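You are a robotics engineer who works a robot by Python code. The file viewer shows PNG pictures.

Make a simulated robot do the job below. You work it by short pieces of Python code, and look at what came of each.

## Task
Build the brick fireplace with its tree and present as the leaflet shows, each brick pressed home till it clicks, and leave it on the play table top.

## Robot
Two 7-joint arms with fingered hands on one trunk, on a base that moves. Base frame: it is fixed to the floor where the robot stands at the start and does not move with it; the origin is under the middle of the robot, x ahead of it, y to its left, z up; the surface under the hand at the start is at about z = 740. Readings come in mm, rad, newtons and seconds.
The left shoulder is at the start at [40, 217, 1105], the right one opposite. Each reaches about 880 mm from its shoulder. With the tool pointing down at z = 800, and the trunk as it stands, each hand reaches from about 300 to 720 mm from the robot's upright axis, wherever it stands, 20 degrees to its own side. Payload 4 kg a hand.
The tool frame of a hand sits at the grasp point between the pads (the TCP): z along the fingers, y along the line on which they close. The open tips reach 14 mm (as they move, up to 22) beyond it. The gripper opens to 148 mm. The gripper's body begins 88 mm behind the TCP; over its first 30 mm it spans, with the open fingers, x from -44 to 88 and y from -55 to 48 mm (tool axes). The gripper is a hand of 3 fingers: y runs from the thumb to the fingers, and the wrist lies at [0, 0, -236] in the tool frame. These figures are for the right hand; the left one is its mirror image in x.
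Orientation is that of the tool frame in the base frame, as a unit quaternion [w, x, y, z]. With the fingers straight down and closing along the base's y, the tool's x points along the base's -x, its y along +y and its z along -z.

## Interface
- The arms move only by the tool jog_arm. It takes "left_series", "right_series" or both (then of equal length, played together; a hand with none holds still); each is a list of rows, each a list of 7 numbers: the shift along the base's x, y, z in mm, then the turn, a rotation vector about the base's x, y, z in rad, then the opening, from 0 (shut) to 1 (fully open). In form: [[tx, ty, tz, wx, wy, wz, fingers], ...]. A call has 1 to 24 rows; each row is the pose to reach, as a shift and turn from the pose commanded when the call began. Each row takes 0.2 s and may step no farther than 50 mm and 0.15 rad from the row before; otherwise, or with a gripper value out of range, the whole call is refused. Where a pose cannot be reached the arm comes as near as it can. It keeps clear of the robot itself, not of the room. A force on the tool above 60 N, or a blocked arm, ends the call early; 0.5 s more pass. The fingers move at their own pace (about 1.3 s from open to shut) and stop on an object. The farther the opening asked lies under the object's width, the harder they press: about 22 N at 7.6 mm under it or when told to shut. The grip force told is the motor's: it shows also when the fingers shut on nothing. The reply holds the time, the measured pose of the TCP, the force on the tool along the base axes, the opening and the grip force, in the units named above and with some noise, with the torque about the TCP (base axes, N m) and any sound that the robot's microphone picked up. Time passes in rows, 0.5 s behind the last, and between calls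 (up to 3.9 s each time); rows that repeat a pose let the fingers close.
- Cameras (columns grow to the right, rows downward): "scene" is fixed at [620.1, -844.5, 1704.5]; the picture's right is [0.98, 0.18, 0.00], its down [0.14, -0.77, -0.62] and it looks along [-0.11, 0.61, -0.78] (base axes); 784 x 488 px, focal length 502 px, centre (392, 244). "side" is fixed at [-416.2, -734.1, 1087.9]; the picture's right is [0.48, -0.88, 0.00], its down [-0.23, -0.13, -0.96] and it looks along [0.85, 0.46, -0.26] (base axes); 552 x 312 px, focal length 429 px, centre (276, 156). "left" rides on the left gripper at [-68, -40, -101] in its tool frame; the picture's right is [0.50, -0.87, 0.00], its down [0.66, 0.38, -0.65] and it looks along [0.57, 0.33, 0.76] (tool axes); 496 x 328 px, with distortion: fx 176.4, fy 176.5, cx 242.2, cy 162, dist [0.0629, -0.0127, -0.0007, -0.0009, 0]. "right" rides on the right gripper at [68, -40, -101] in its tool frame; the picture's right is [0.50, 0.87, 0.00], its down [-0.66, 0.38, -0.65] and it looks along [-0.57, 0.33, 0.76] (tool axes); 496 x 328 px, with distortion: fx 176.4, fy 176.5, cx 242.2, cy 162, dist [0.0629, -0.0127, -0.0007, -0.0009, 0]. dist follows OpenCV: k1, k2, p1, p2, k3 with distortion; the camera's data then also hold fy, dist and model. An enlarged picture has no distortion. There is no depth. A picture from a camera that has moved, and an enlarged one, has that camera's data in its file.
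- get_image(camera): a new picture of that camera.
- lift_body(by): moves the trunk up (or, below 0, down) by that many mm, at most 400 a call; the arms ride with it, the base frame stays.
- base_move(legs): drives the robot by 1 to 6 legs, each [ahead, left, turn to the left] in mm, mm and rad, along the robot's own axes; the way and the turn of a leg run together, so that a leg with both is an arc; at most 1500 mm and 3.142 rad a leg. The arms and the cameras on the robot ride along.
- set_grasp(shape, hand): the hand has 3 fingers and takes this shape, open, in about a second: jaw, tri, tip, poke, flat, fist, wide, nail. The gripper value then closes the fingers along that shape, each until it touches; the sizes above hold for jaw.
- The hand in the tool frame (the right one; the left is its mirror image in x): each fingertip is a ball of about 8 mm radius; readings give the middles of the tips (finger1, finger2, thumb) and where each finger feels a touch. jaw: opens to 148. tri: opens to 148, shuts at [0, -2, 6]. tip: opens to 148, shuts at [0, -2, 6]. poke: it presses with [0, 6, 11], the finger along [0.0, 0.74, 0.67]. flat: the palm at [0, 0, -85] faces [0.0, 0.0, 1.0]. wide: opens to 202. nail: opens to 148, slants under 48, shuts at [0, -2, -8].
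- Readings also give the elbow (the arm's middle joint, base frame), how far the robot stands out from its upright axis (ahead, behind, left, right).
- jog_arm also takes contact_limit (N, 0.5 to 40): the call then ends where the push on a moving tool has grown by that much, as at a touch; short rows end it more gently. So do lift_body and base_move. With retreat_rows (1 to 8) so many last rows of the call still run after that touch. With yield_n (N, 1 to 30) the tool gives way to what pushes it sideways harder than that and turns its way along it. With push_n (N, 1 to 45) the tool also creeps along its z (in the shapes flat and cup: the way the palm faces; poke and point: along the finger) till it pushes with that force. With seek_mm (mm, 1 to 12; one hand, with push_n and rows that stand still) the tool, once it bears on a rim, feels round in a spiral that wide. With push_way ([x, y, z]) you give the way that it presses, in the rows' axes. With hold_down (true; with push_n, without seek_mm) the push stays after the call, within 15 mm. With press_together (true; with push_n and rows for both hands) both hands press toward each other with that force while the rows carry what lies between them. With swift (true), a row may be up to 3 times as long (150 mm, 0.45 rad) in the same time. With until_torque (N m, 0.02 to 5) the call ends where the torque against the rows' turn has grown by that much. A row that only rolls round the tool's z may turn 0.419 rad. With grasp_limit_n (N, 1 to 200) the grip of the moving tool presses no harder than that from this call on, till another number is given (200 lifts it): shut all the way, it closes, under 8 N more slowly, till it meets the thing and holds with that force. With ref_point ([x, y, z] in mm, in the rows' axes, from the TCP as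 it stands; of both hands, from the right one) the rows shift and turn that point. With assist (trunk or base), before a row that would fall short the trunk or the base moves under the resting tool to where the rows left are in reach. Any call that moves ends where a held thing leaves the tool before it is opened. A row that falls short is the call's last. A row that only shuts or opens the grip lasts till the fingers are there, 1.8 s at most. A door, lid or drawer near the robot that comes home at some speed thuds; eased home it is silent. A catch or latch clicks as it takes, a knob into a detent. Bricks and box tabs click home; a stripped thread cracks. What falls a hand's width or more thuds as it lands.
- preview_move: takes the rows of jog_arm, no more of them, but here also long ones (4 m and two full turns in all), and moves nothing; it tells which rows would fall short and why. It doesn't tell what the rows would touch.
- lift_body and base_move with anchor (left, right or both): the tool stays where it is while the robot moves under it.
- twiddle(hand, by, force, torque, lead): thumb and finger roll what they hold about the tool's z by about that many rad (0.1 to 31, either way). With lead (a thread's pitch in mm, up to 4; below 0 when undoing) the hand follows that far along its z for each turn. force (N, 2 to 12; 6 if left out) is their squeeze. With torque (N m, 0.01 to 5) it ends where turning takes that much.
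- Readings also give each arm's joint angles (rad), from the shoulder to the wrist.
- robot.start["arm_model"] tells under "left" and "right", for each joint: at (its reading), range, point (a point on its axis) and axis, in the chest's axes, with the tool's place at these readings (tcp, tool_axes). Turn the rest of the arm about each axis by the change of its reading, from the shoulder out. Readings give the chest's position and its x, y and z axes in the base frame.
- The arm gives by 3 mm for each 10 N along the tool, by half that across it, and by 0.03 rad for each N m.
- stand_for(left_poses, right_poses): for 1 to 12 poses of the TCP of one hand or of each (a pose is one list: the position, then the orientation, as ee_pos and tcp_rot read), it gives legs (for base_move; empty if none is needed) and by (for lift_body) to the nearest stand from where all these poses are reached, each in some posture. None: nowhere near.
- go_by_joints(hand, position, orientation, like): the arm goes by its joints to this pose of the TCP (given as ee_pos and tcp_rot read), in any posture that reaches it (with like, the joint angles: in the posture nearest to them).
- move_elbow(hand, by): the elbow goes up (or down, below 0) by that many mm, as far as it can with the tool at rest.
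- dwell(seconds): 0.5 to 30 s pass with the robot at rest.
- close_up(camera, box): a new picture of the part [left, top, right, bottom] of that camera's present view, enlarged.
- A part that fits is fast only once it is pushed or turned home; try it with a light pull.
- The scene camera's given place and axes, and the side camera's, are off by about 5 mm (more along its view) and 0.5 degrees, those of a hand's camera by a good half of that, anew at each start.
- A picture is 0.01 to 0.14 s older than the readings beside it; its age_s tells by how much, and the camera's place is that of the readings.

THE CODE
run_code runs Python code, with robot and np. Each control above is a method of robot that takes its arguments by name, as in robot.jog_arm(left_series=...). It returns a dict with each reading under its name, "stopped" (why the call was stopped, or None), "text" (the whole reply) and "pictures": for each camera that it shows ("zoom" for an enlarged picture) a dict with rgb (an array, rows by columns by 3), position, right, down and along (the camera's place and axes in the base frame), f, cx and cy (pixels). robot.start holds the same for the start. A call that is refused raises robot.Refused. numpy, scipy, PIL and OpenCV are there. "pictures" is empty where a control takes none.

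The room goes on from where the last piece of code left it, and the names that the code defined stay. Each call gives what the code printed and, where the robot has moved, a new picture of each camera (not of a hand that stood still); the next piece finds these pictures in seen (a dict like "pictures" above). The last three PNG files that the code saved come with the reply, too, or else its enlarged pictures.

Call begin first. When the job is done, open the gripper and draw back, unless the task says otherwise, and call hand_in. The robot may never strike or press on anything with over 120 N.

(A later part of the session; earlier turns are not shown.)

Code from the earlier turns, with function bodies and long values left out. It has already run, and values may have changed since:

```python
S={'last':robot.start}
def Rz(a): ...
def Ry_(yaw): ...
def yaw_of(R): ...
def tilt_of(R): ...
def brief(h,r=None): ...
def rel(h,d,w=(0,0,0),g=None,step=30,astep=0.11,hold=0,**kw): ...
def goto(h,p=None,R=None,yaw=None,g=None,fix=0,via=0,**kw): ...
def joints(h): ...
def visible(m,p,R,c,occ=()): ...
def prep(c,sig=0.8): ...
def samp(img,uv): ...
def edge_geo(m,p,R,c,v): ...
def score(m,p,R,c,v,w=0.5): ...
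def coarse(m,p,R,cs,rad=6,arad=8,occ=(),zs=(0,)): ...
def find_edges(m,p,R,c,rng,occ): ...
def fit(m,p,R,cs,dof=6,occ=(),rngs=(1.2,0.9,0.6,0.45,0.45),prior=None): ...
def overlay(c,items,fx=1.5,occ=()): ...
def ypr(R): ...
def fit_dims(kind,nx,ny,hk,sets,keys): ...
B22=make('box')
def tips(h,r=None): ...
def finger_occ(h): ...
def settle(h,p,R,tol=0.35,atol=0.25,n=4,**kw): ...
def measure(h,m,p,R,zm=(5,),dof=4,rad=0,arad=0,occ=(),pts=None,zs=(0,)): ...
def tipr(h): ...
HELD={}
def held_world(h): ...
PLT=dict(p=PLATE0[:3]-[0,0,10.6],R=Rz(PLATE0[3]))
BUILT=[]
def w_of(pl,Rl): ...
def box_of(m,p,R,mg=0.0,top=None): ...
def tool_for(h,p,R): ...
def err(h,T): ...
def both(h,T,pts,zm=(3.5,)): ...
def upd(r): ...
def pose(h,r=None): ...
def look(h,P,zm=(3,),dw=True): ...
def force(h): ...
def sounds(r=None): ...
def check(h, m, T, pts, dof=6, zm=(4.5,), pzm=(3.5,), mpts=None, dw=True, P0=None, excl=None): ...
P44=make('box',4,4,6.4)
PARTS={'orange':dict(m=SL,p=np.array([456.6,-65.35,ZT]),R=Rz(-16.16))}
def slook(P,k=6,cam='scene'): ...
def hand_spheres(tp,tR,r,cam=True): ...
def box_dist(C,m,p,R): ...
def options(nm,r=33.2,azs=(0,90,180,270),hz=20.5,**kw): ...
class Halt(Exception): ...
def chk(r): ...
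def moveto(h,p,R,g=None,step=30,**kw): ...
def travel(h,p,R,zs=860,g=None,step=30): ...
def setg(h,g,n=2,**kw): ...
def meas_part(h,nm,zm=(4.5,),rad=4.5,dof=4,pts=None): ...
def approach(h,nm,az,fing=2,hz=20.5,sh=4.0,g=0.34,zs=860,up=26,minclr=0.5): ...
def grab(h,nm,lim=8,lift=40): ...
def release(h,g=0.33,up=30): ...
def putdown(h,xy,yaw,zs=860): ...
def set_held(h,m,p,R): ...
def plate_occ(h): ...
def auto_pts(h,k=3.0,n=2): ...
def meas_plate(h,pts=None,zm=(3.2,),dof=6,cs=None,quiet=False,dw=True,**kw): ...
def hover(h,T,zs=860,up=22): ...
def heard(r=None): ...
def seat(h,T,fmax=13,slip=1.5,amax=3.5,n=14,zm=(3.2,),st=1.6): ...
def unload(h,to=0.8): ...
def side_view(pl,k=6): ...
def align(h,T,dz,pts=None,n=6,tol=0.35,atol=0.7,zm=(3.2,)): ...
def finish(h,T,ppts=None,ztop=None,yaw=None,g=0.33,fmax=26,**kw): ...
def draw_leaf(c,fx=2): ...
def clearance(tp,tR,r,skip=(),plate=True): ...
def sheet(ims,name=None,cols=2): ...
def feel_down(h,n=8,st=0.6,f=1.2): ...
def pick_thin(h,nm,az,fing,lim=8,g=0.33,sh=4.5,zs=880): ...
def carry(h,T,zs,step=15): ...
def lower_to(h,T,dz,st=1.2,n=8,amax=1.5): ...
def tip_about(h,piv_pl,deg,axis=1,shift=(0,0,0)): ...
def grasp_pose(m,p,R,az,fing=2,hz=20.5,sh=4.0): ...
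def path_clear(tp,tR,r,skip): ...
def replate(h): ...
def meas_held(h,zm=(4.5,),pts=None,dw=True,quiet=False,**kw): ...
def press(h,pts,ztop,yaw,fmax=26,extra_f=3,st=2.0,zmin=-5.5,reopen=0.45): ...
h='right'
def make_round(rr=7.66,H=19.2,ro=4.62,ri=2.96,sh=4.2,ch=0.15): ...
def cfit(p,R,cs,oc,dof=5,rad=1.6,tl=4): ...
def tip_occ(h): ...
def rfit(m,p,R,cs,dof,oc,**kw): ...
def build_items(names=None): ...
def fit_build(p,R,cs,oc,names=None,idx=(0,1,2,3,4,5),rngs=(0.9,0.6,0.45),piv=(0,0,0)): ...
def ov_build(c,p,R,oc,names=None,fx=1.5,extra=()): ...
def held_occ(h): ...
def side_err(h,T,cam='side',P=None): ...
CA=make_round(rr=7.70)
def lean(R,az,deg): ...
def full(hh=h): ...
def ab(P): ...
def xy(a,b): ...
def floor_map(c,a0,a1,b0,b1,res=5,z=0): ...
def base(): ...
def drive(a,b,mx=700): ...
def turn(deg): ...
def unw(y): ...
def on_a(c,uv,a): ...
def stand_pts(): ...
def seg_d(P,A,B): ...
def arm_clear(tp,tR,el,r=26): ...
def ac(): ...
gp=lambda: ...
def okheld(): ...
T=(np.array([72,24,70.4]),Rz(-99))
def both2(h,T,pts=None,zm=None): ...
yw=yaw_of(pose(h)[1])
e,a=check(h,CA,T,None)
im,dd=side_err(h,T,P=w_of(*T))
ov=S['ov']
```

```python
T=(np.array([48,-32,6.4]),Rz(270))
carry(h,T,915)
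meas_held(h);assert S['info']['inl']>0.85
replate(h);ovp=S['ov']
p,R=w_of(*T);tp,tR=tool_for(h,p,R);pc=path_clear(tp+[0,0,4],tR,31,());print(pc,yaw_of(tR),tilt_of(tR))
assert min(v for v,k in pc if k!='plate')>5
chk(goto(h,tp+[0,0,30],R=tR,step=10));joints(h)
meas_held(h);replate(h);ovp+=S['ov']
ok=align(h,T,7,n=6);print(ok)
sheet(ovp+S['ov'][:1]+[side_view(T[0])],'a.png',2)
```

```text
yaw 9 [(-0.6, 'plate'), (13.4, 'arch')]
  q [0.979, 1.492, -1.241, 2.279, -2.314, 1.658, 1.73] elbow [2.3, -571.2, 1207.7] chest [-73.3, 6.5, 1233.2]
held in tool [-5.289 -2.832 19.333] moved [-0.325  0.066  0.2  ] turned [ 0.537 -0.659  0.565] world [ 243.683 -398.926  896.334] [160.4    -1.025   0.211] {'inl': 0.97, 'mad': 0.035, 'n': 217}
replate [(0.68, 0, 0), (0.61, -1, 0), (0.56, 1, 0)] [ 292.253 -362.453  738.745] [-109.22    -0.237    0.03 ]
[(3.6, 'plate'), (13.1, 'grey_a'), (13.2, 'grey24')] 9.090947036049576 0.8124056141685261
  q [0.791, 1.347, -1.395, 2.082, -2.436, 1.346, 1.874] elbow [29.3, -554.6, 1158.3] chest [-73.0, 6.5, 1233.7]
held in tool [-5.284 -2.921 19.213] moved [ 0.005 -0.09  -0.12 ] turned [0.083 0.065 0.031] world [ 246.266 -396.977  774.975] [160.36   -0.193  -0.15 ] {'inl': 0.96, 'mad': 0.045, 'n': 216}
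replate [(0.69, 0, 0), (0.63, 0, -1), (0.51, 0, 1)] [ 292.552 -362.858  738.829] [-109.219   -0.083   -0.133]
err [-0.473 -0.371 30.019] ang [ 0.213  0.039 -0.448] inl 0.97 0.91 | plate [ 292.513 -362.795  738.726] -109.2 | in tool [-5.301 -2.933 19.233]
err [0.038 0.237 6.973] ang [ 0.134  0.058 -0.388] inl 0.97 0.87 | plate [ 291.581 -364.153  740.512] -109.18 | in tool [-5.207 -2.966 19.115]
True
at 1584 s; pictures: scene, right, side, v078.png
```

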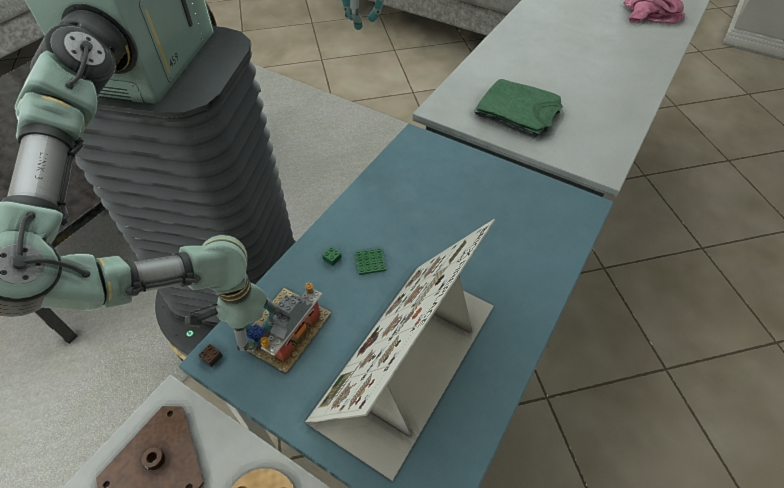

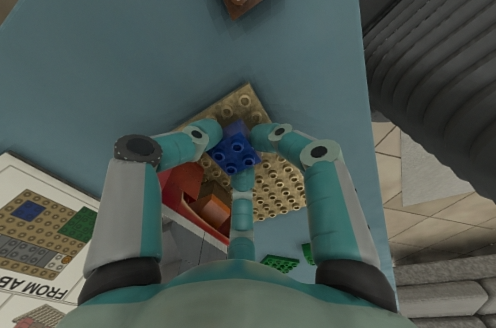

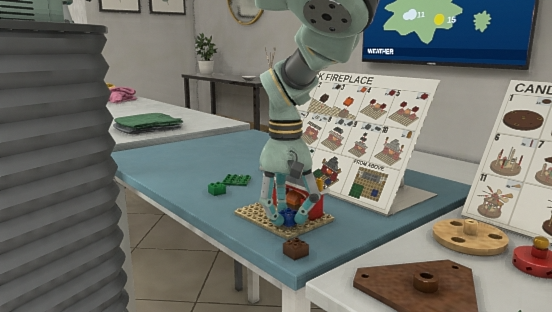

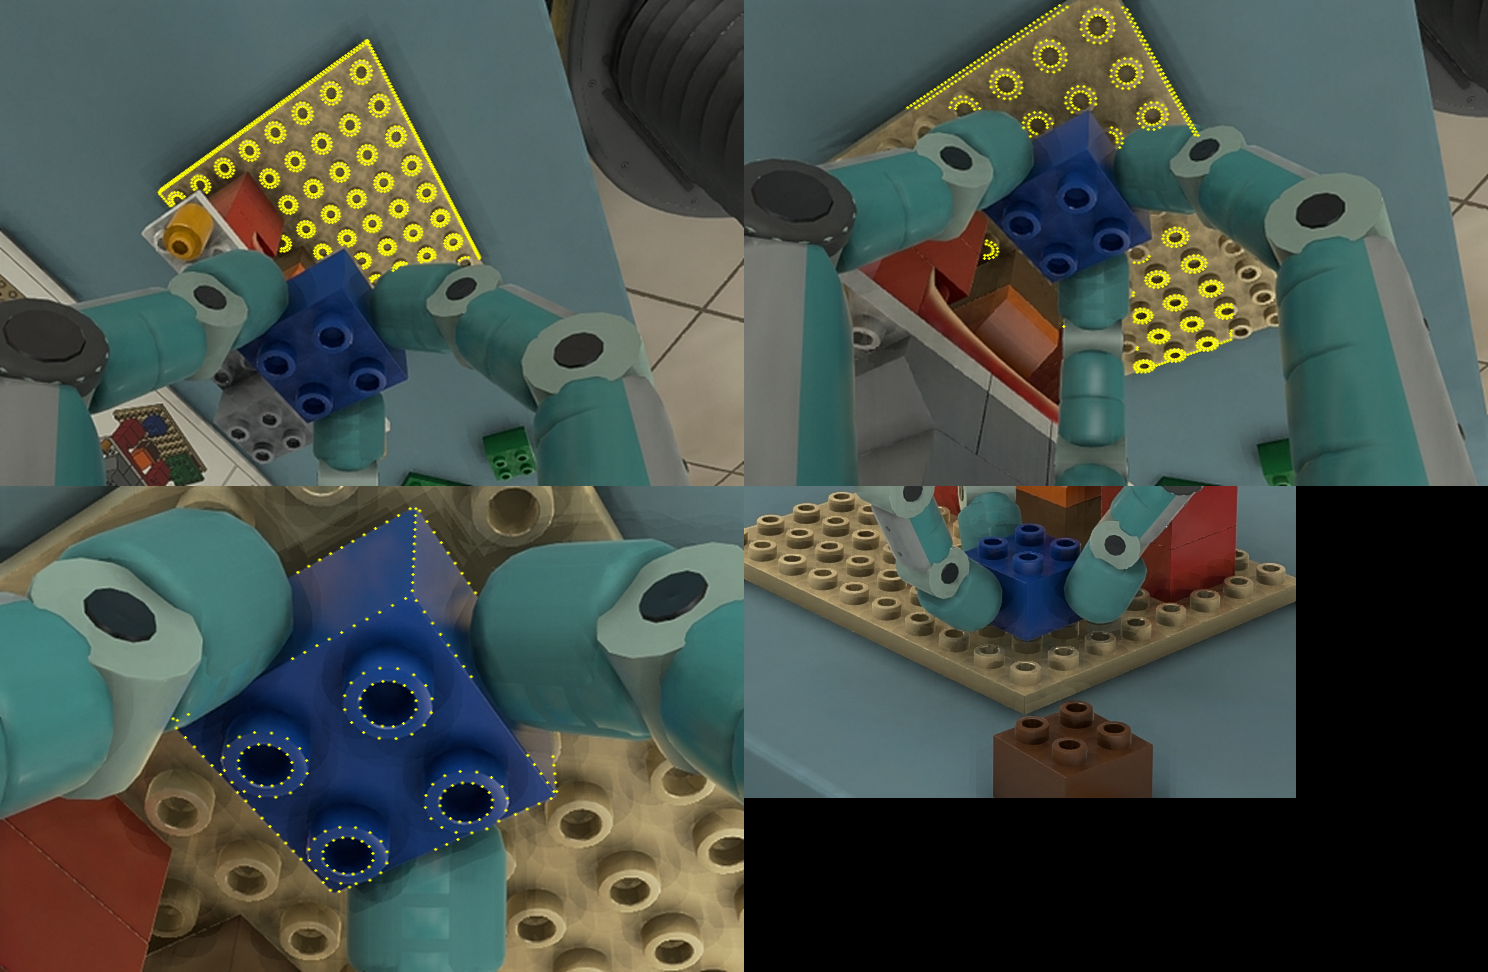

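```python
def fin(h,T,ppt,ztop,fmax=28,g=0.31,seatf=4.5):
    m=HELD[h]['m'];nm=HELD[h]['nm']
    cl,e,a=seat(h,T,fmax=seatf,st=1.2,amax=3)
    if e[2]>3.9 or np.hypot(e[0],e[1])>1.0: sheet(S['ov'],'a.png',2);raise Halt('not entered')
    unload(h);yw=yaw_of(pose(h)[1]);release(h,g,30)
    e,a=check(h,m,T,None);ov=S['ov'][:1]
    if e[2]>3.95 or np.hypot(e[0],e[1])>1.0: sheet(S['ov'],'a.png',2);raise Halt('not entered')
    for dz in (14,42): print('press clearance',clearance(w_of([ppt[0],ppt[1],ztop+dz],np.eye(3))[0],Ry_(yw),30))
    BUILT.append((m,T[0]+[0,0,3],T[1],'tmpc'))
    try: n=press(h,[ppt],ztop,yw,fmax=fmax,reopen=0.33)
    finally: BUILT.pop()
    e,a=check(h,m,T,None);BUILT.append((m,T[0],T[1],nm));print(nm,'clicks',n+cl)
    sheet(ov+S['ov'][:1]+[side_view(T[0])],'a.png',3)
fin(h,T,(48,-32),6.4+23.4)
```

```text
e [0.63 0.06 4.77] a [ 0.2  0.1 -0.4] F [0.1 0.2 0.4] slip [-0. -0.  0.] 0.96 0.84  
 e [-0.19  0.12  3.69] a [ 0.2  0.  -0.2] F [-0.4 -0.1  0.4] slip [-0.  0.  0.] 0.97 0.87  
 e [-0.19  0.09  3.34] a [ 0.6 -0.1 -0.2] F [ 0.7 -1.   2. ] slip [-0.2 -0.1 -0.2] 0.98 0.86  
 e [-0.18  0.1   3.06] a [ 0.7  0.5 -0.2] F [0.4 0.2 4.1] slip [-0.3 -0.2 -0.5] 0.98 0.85  
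 e [-0.2   0.11  2.91] a [ 0.4  0.8 -0.1] F [-1.4 -0.5  7.3] slip [-0.1 -0.1 -0.8] 0.96 0.87  
unloaded [-0.35 -0.34 -1.1 ]
released 47.1 [-0.04 -0.24  0.06] None
placed err [-0.176  0.187  2.996] ang [ 0.672  1.098 -0.14 ] inl 0.98 0.94 | plate [ 290.769 -364.054  738.719] -109.02
press clearance [(6.6, 'grey_b'), (8.7, 'grey24')]
press clearance [(6.6, 'grey24'), (6.6, 'grey_a')]
press (48, -32) 1.7 3.7 6.2 9.2 10.8 12.5 click 16.6 lat [-1.  0.] z 0.4 w 0.0
placed err [-0.073  0.131  0.045] ang [ 0.386  0.182 -0.096] inl 0.92 0.91 | plate [ 291.624 -363.87   740.086] -108.99
blue clicks 1
at 1613 s; pictures: scene, right, side, v079.png
```

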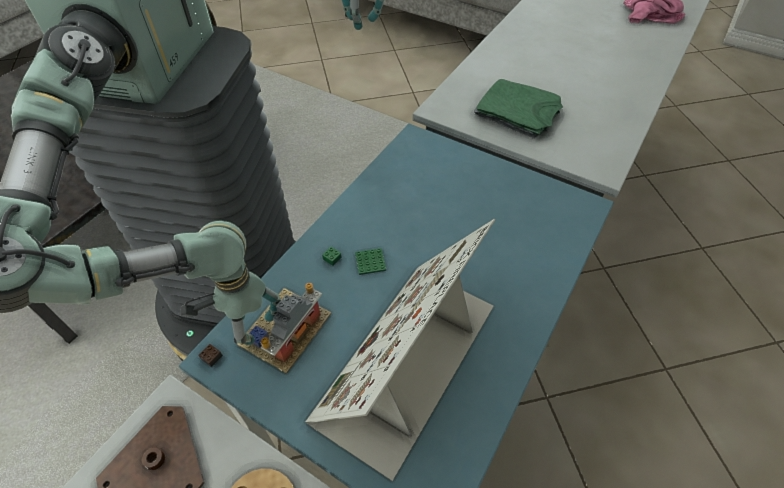

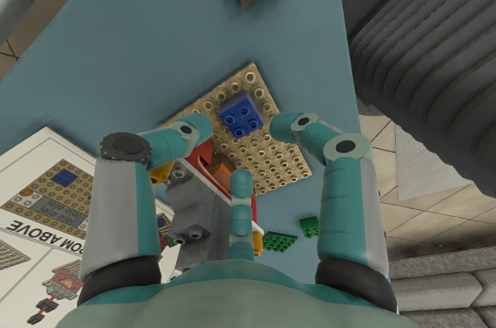

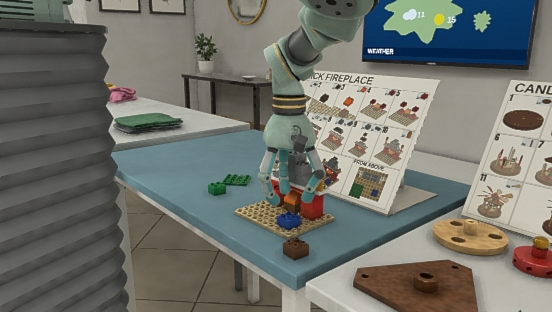

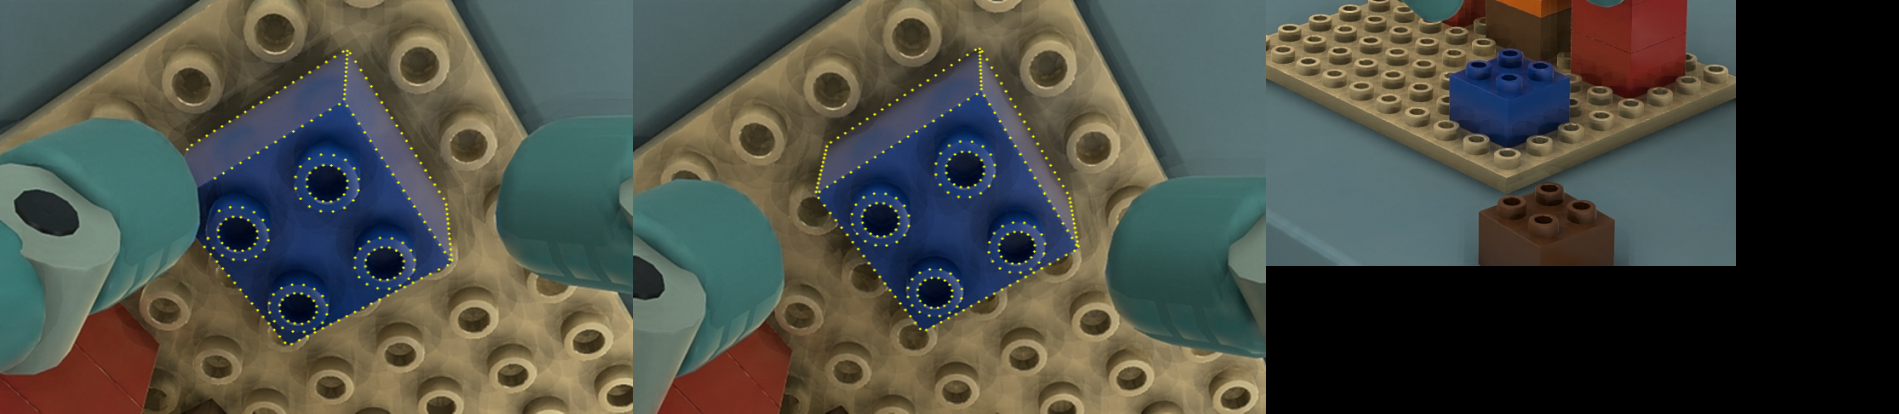

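```python
chk(rel(h,-PLT['R'][:,1]*18+[0,0,5],step=6))
approach(h,'brown2',270,fing=1,sh=4.5,g=0.33,zs=860,up=30);ov=S['ov']
grab(h,'brown2',lim=10,lift=0);brief(h)
sheet(ov+S['ov']+[slook(pose(h)[0],6,'side')['rgb']],cols=2)
```

```text
brown2 [ 163.984 -453.551  739.599] [-113.961    0.       0.   ] moved [ 1.76   0.285 -0.201] {'inl': 0.94, 'mad': 0.054, 'n': 272}
clearance [(12.3, 'plate'), (20.3, 'blue')] yaw 6
brown2 [ 163.886 -454.171  739.215] [-113.879    0.       0.   ] moved [-0.098 -0.62  -0.384] {'inl': 0.97, 'mad': 0.052, 'n': 268}
brown2 [ 164.907 -454.106  739.728] [-113.991    0.       0.   ] moved [1.021 0.065 0.514] {'inl': 0.96, 'mad': 0.053, 'n': 272}
brown2 [ 165.094 -453.513  739.593] [-113.86    0.      0.  ] moved [ 0.187  0.593 -0.136] {'inl': 0.96, 'mad': 0.044, 'n': 273}
at grasp, off by [ 0.212  0.309 -0.326] F [ 0.04  0.04 -0.33]
right p=[ 160.4 -452.   759.8] yaw=5.84 tilt=0.23 F=[0.3, -0.6, 1.4] T=[0.0, -0.03, 0.03] w=27.6 gf=6.8 stop=None | right_touch: [[9.6, 6.0, 5.2], [-19.8, 9.0, 6.0], [-3.3, -17.2, 6.0]]
  tips r [17.787 26.362 21.802] az [ 30.025 148.179 -90.788] z [5.8 5.6 5.5]
held in tool [-4.768  0.091 20.49 ] moved [-0.605  2.027 -0.334] turned [-1.104  1.206 -0.068] world [ 165.498 -451.481  740.014] [-113.798    1.311   -0.952] {'inl': 0.93, 'mad': 0.042, 'n': 213}
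right p=[ 160.4 -452.   759.9] yaw=5.84 tilt=0.23 F=[0.7, 0.0, -0.4] T=[0.0, 0.01, -0.01] w=27.6 gf=7.2 stop=None | right_touch: [[9.4, 5.9, 4.8], [-18.7, 8.8, 6.3], [-2.7, -17.6, 6.2]]
at 1627 s; pictures: scene, right, side, v080.png
```

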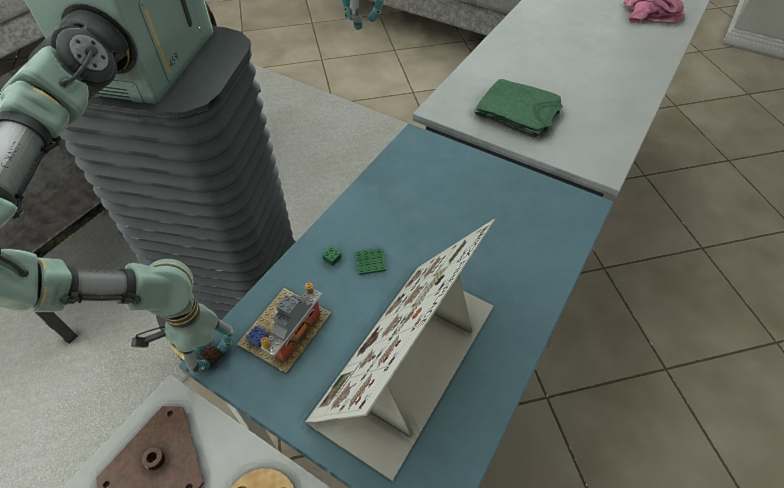

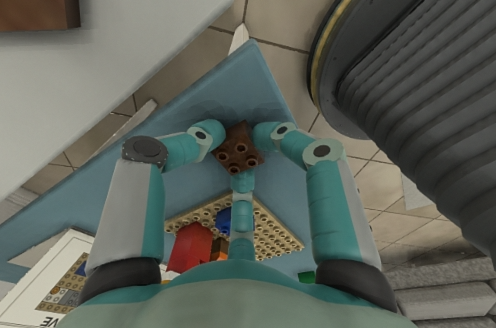

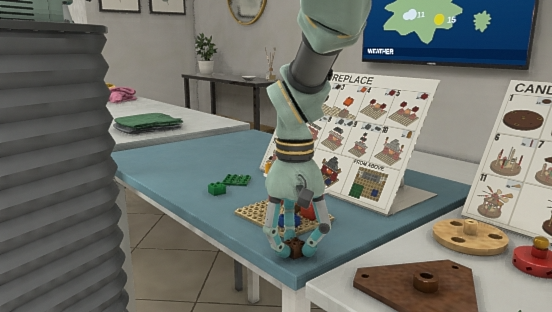

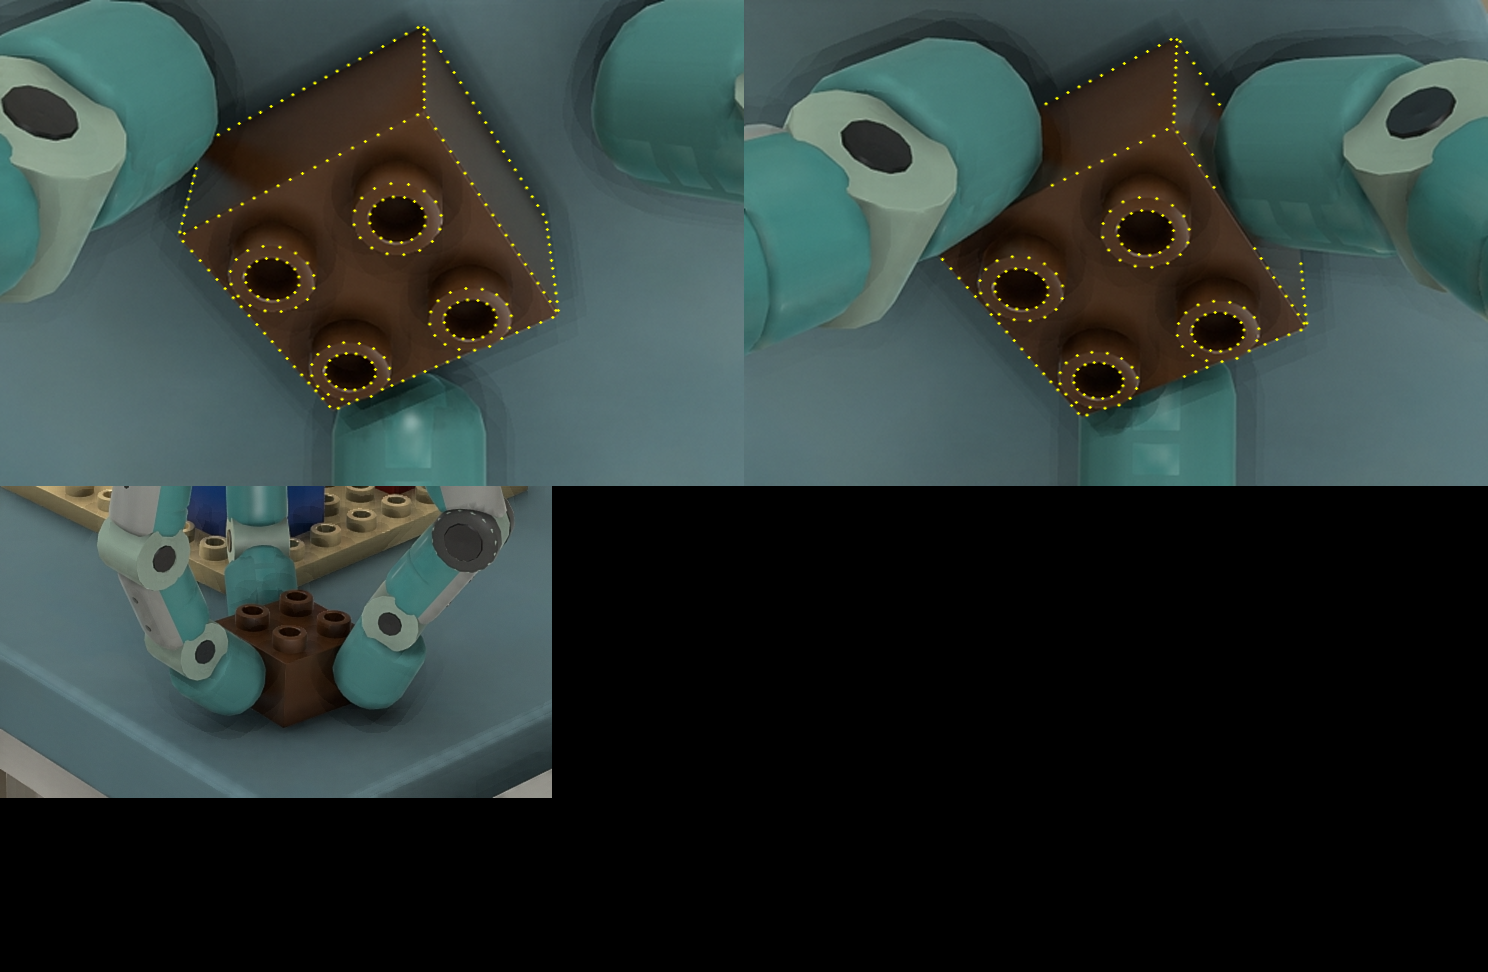

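```python
chk(rel(h,[0,0,8],step=3));upd(robot.dwell(seconds=1));meas_held(h);assert S['info']['inl']>0.85 and held_world(h)[0][2]>745
T=(np.array([-48,-48,6.4]),Rz(0))
carry(h,T,835,step=12)
meas_held(h);assert S['info']['inl']>0.85
replate(h);ovp=S['ov']
p,R=w_of(*T);tp,tR=tool_for(h,p,R);pc=path_clear(tp+[0,0,4],tR,31,());print(pc,yaw_of(tR),tilt_of(tR))
assert min(v for v,k in pc if k!='plate')>5
chk(goto(h,tp+[0,0,25],R=tR,step=10));joints(h)
meas_held(h);replate(h);ovp+=S['ov']
ok=align(h,T,7,n=6);print(ok)
sheet(ovp+S['ov'][:1]+[side_view(T[0])],'a.png',2)
```

```text
held in tool [-4.717  0.4   20.239] moved [ 0.051  0.309 -0.252] turned [0.191 0.612 0.4  ] world [ 164.73  -450.113  748.412] [-114.163    1.775   -0.714] {'inl': 0.94, 'mad': 0.034, 'n': 216}
yaw 11 [(1.0, 'plate'), (28.8, 'grey_a')]
  q [0.956, 1.185, -1.421, 2.271, -2.562, 1.651, 2.0] elbow [87.2, -536.5, 1137.1] chest [-72.0, 6.0, 1228.8]
held in tool [-5.177  0.381 20.456] moved [-0.459 -0.02   0.218] turned [ 0.435 -0.847  0.073] world [ 261.843 -304.378  817.304] [-108.998   -0.818   -0.287] {'inl': 0.96, 'mad': 0.038, 'n': 216}
replate [(0.82, 0, 0), (0.74, 1, 0), (0.69, -1, 0)] [ 292.249 -364.63   740.204] [-109.008   -0.054    0.017]
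[(5.0, 'plate'), (27.3, 'grey_a'), (29.4, 'grey24')] 11.219924703178721 1.1214237882786424
  q [0.864, 1.129, -1.442, 2.175, -2.618, 1.571, 2.021] elbow [92.1, -526.0, 1112.0] chest [-72.1, 5.9, 1228.8]
held in tool [-5.006  0.154 20.294] moved [ 0.171 -0.226 -0.162] turned [-0.336 -0.746 -0.957] world [ 262.621 -301.55   771.287] [-108.108   -0.869   -0.357] {'inl': 0.95, 'mad': 0.034, 'n': 219}
replate [(0.85, 0, 0), (0.7, 1, 0), (0.67, -1, 0)] [ 293.046 -363.548  740.091] [-109.06    -0.217   -0.092]
err [-0.567 -0.773 24.808] ang [0.373 0.528 0.584] inl 0.97 0.91 | plate [ 293.029 -363.634  740.148] -109.08 | in tool [-5.088  0.006 20.378]
err [0.211 0.38  7.384] ang [-0.01  -0.223  0.025] inl 0.98 0.92 | plate [ 291.491 -364.107  740.215] -109.01 | in tool [-5.109 -0.001 20.39 ]
err [-0.124 -0.39   6.298] ang [-0.056 -0.199  0.002] inl 0.97 0.9 | plate [ 291.881 -363.941  739.106] -108.99 | in tool [-5.099 -0.013 20.379]
err [-0.195  0.282  7.146] ang [-0.057 -0.171  0.008] inl 0.97 0.91 | plate [ 292.377 -364.5    738.92 ] -109.0 | in tool [-5.109 -0.002 20.386]
True
at 1643 s; pictures: scene, right, side, v081.png
```

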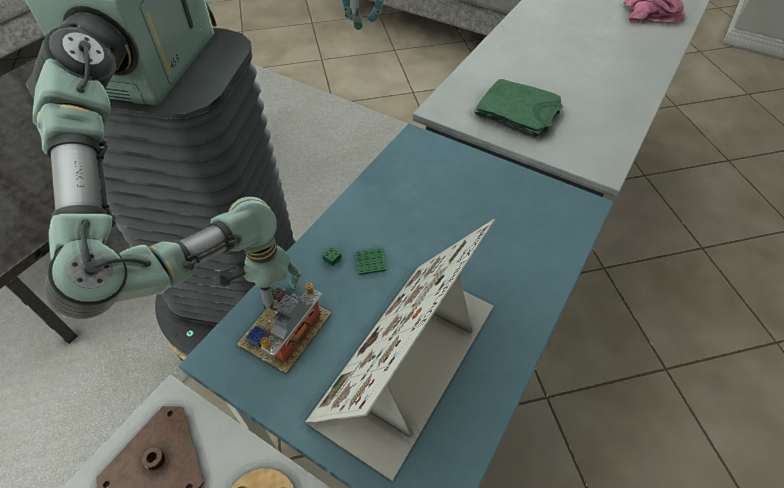

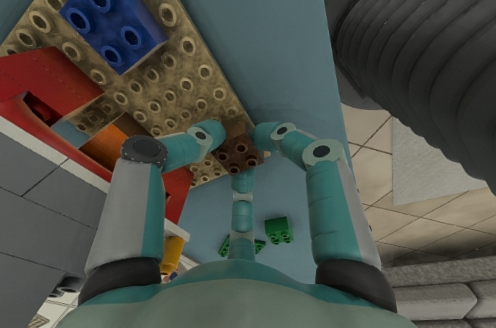

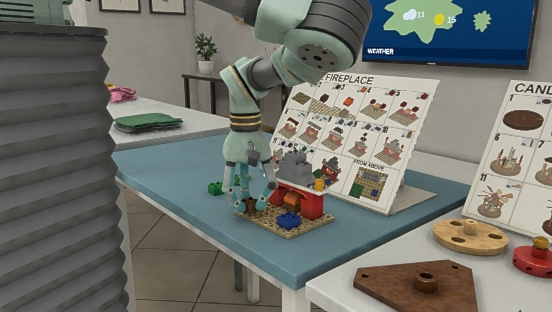

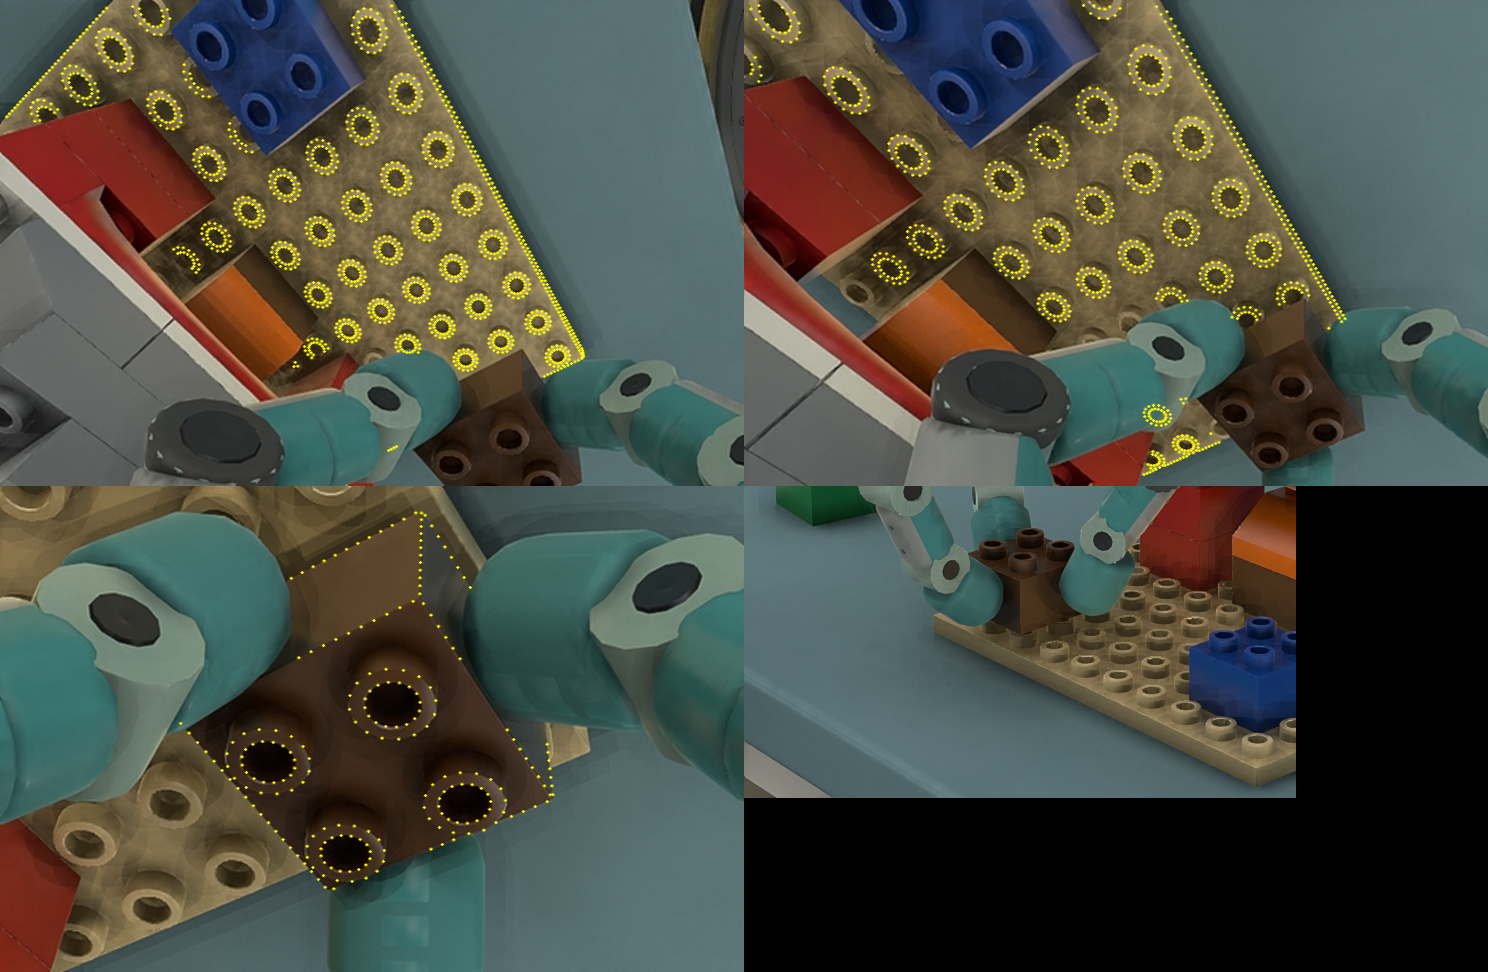

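```python
fin(h,T,(-48,-48),6.4+23.4)
```

```text
e [0.48 0.41 4.09] a [ 0.5 -0.3 -0.9] F [-0.2  0.2  0.5] slip [-0.3 -0.4 -0.2] 0.98 0.9  
 e [-0.26  0.14  3.49] a [ 0.5 -0.4 -0.2] F [ 0.2 -0.1  0.8] slip [-0.4 -0.4 -0.4] 0.98 0.9  
 e [-0.28  0.15  3.25] a [ 0.4 -0.2 -0.1] F [1.1 0.2 2.6] slip [-0.4 -0.4 -0.6] 0.97 0.9  
 e [-0.25  0.12  3.08] a [ 0.3  0.1 -0.1] F [1.  0.7 4.5] slip [-0.4 -0.3 -0.8] 0.98 0.91  
 e [-0.33  0.16  2.84] a [ 0.1  0.3 -0.1] F [0.8 0.2 7.3] slip [-0.5 -0.3 -1.1] 0.98 0.9  
unloaded [ 0.09  0.26 -0.93]
released 46.3 [-0.2   0.06 -0.03] None
placed err [-0.128  0.005  2.968] ang [ 0.35  -0.004 -0.291] inl 0.88 0.9 | plate [ 291.324 -364.257  739.8  ] -108.76
press clearance [(17.7, 'plate'), (25.0, 'grey_b')]
press clearance [(25.0, 'grey24'), (25.0, 'grey_a')]
press (-48, -48) 0.2 3.6 6.8 8.2 10.7 15.6 19.0 23.2 click 27.9 lat [-5.6 -2.6] z 0.4 w 0.0
placed err [-0.058  0.044  0.079] ang [ 0.158 -0.102 -0.114] inl 0.94 0.95 | plate [ 291.81  -364.299  739.911] -108.74
brown2 clicks 1
at 1672 s; pictures: scene, right, side, v082.png
```

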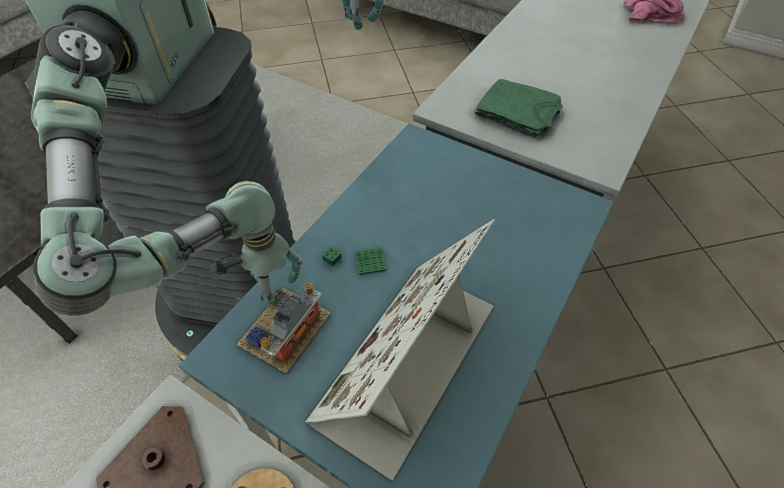

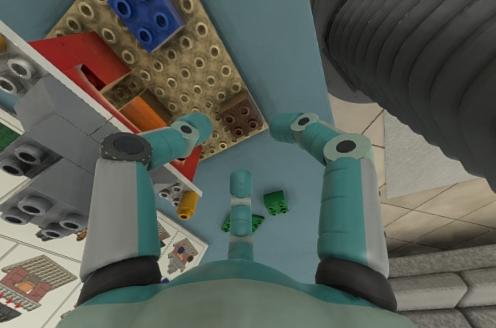

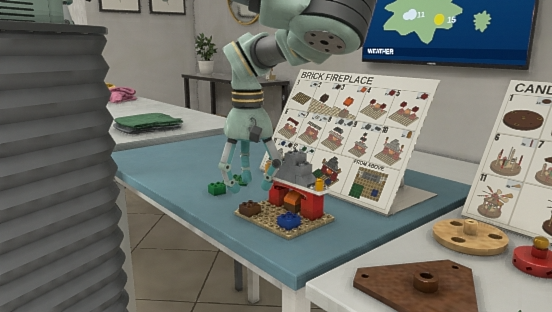

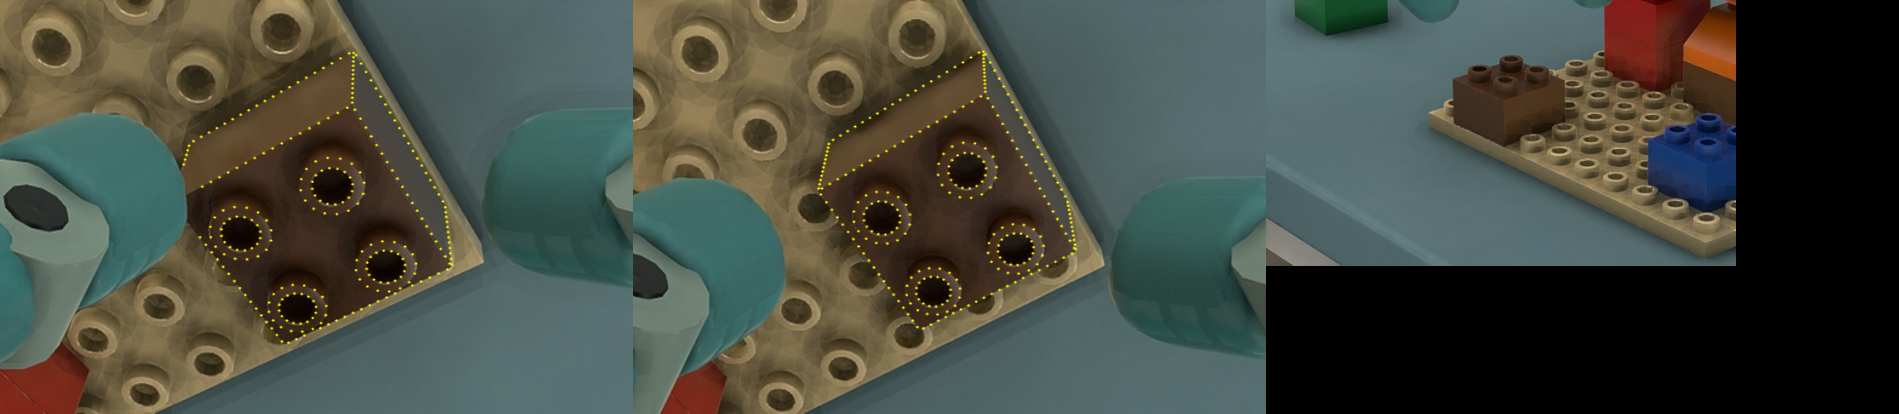

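```python
print({k:v for k,v in P44.items() if k in('zm','pts','h','a','b')},PARTS['green44']['m'] is P44)
P44['zm']=(2.8,);P44['pts']=[[0,0,6]]
options('green44',r=52.4,hz=17.3,fing=1,sh=-11.5)
p,R=w_of(np.array([-48,-48,25.6]),np.eye(3));tp,tR=grasp_pose(P44,p,R,270,1,17.3,-11.5);print(yaw_of(tR),path_clear(tp+[0,0,3],tR,52.4,('green44',)))
```

```text
{'h': 6.4, 'a': 31.72, 'b': 31.72} True
green44 az 0 yaw 141 [(-0.6, 'green22'), (49.4, 'leaflet')]
green44 az 90 yaw -129 [(37.7, 'green22'), (46.8, 'leaflet')]
green44 az 180 yaw -39 [(36.2, 'green22'), (37.4, 'leaflet')]
green44 az 270 yaw 51 [(6.0, 'green22'), (38.8, 'leaflet')]
11.260361905972081 [(19.8, 'plate'), (23.4, 'grey_a'), (23.5, 'grey24')]
at 1672 s; pictures: none, as the robot has not moved
```

```python
chk(rel(h,-PLT['R'][:,1]*10+[0,0,10],step=6))
approach(h,'green44',270,fing=1,sh=-11.5,g=0.59,zs=900,hz=18.3,up=32);ov=S['ov']
feel_down(h);meas_part(h,'green44');tipr(h)
q=PARTS['green44'];print('in tool',(q['p']-pose(h)[0])@pose(h)[1])
sheet(ov+S['ov']+[slook(pose(h)[0],5,'side')['rgb'],slook(pose(h)[0],6,'scene')['rgb']],cols=2)
```

```text
green44 [ 432.757 -156.353  739.776] [-68.665   0.      0.   ] moved [ 0.411  1.425 -0.024] {'inl': 0.86, 'mad': 0.056, 'n': 744}
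clearance [(6.4, 'green22'), (40.0, 'leaflet')] yaw 51
green44 [ 432.98  -156.805  738.933] [-68.582   0.      0.   ] moved [ 0.223 -0.452 -0.844] {'inl': 0.91, 'mad': 0.051, 'n': 709}
green44 [ 433.307 -157.523  739.335] [-68.607   0.      0.   ] moved [ 0.327 -0.718  0.403] {'inl': 0.91, 'mad': 0.056, 'n': 704}
green44 [ 433.401 -157.583  739.225] [-68.55   0.     0.  ] moved [ 0.094 -0.06  -0.111] {'inl': 0.91, 'mad': 0.054, 'n': 710}
at grasp, off by [-0.01   0.267  0.03 ] F [-0.03  0.    0.3 ]
  on table F [-0.02  0.71  1.47] [[47.5, 24.9, 14.9], [-48.2, 23.4, 15.2], None]
green44 [ 432.229 -156.439  739.509] [-68.596   0.      0.   ] moved [-1.172  1.144  0.284] {'inl': 0.9, 'mad': 0.054, 'n': 711}
  tips r [51.605 52.268 50.602] az [ 30.64  150.296 -89.547] z [6.6 6.5 6. ]
in tool [-4.651 -2.8   16.47 ]
at 1691 s; pictures: scene, right, side, v083.png
```

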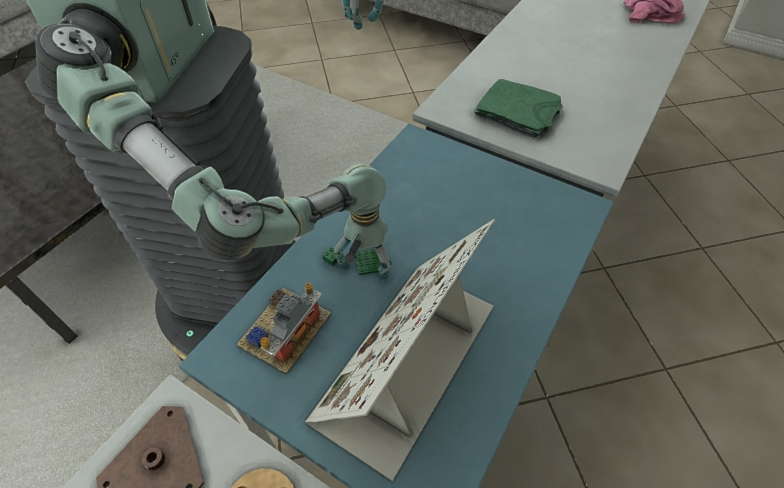

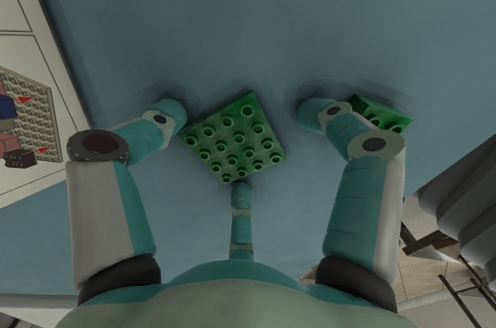

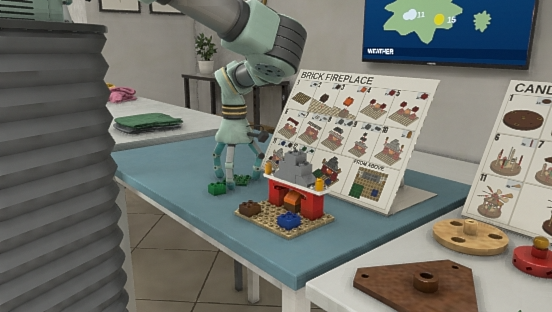

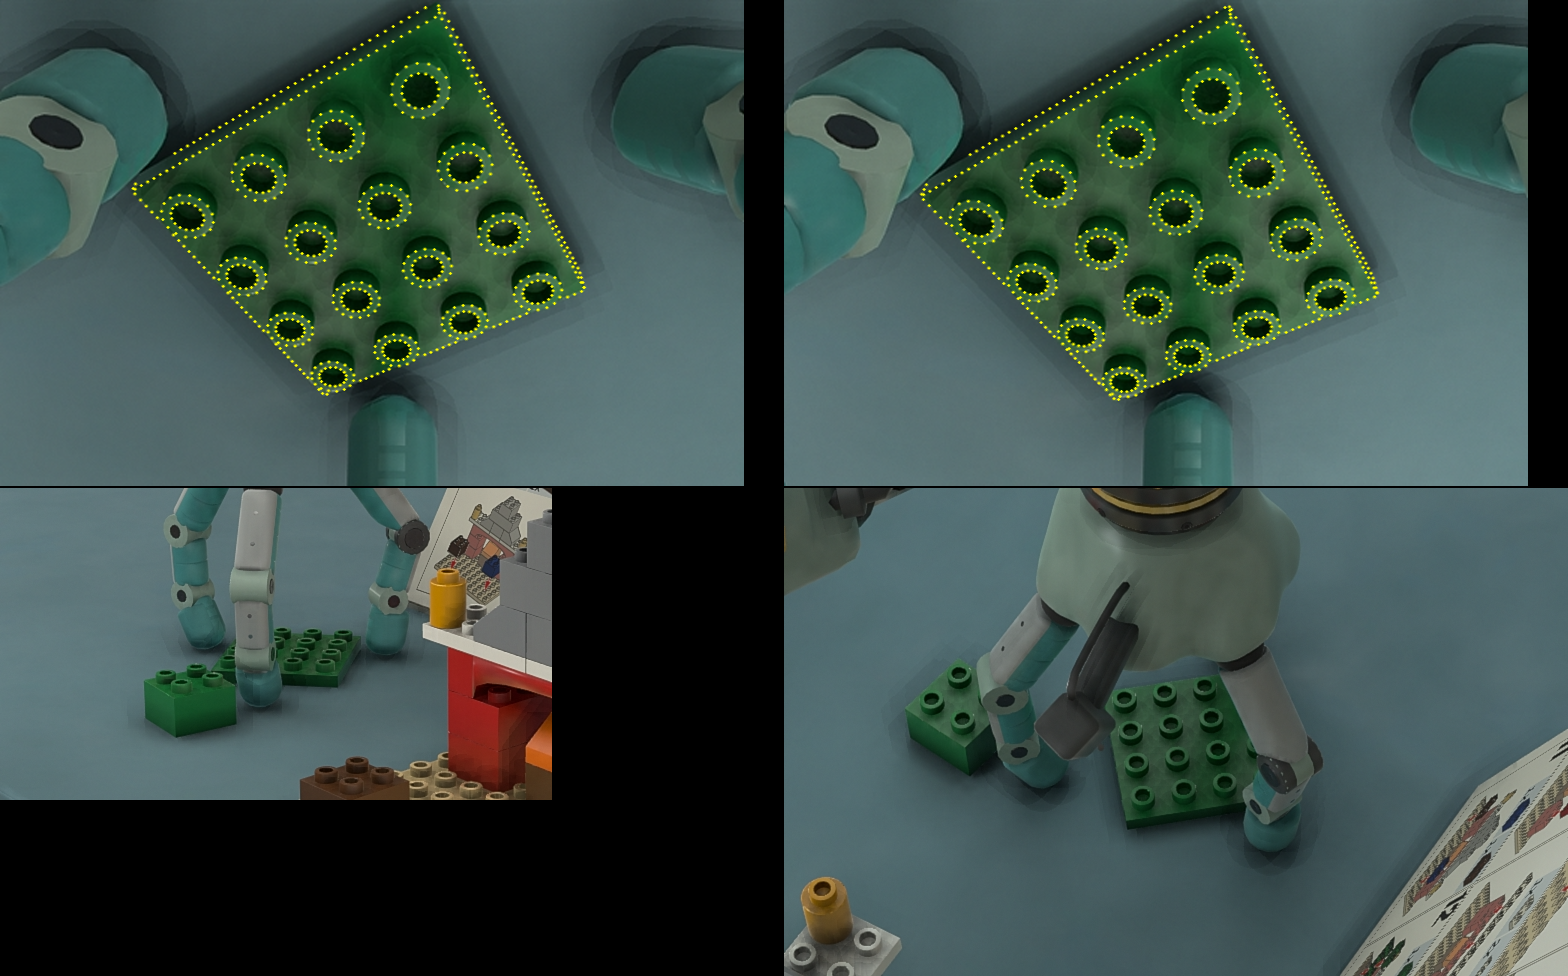

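```python
nm='green44'
grab(h,nm,lim=8,lift=0);ov=S['ov']
r=rel(h,[0,0,10],step=2);brief(h);meas_held(h,rad=5,zs=(0,-4,-9));ov+=S['ov']
upd(robot.dwell(seconds=2.5));meas_held(h,rad=4,zs=(0,-4));upd(robot.dwell(seconds=1.5));meas_held(h,rad=4,zs=(0,-4));ov+=S['ov'];tipr(h);brief(h)
sheet(ov+[slook(pose(h)[0],6,'side')['rgb']],cols=2)
```

```text
right p=[ 427.3 -158.3  755.2] yaw=51.54 tilt=0.11 F=[-0.8, -0.2, 4.3] T=[0.0, -0.01, -0.04] w=62.6 gf=4.6 stop=None | right_touch: [[24.0, 14.1, 9.7], [-35.1, 18.7, 9.8], [-2.6, -35.2, 10.1]]
  tips r [32.036 43.665 38.501] az [ 28.325 149.441 -90.298] z [4.8 6.3 5.1]
held in tool [-5.135  0.089 17.116] moved [-0.483  2.89   0.645] turned [-0.094 -0.148  0.171] world [ 430.029 -153.733  740.918] [-68.8    -0.078  -0.194] {'inl': 0.92, 'mad': 0.055, 'n': 640}
right p=[ 428.  -157.6  762.8] yaw=51.54 tilt=0.16 F=[0.3, 0.0, 0.0] T=[0.02, -0.01, 0.04] w=54.8 gf=7.8 stop=None | right_touch: [[25.5, 11.4, 13.5], [-37.0, 16.8, 14.6], [-1.8, -34.6, 12.6]]
held in tool [-5.426 -0.904 20.764] moved [-0.292 -0.994  3.648] turned [-0.63  -0.058  0.365] world [ 432.366 -155.738  743.578] [-69.118   0.493  -0.66 ] {'inl': 0.95, 'mad': 0.045, 'n': 583}
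held in tool [-5.469 -0.894 20.774] moved [-0.043  0.01   0.01 ] turned [-0.006 -0.034  0.013] world [ 432.374 -155.697  743.568] [-69.123   0.477  -0.69 ] {'inl': 0.93, 'mad': 0.048, 'n': 587}
held in tool [-5.482 -0.917 20.8  ] moved [-0.012 -0.022  0.026] turned [0.033 0.007 0.006] world [ 432.399 -155.701  743.542] [-69.129   0.455  -0.664] {'inl': 0.94, 'mad': 0.05, 'n': 587}
  tips r [27.234 41.418 34.704] az [ 31.18  148.728 -89.174] z [5.5 5.7 5.6]
right p=[ 428.  -157.4  763.1] yaw=51.54 tilt=0.16 F=[-0.3, 0.0, 0.4] T=[0.0, 0.02, 0.0] w=54.8 gf=7.8 stop=None | right_touch: [[25.1, 11.4, 14.5], [-36.9, 16.8, 14.8], [-1.7, -34.1, 12.2]]
at 1701 s; pictures: scene, right, side, v084.png
```

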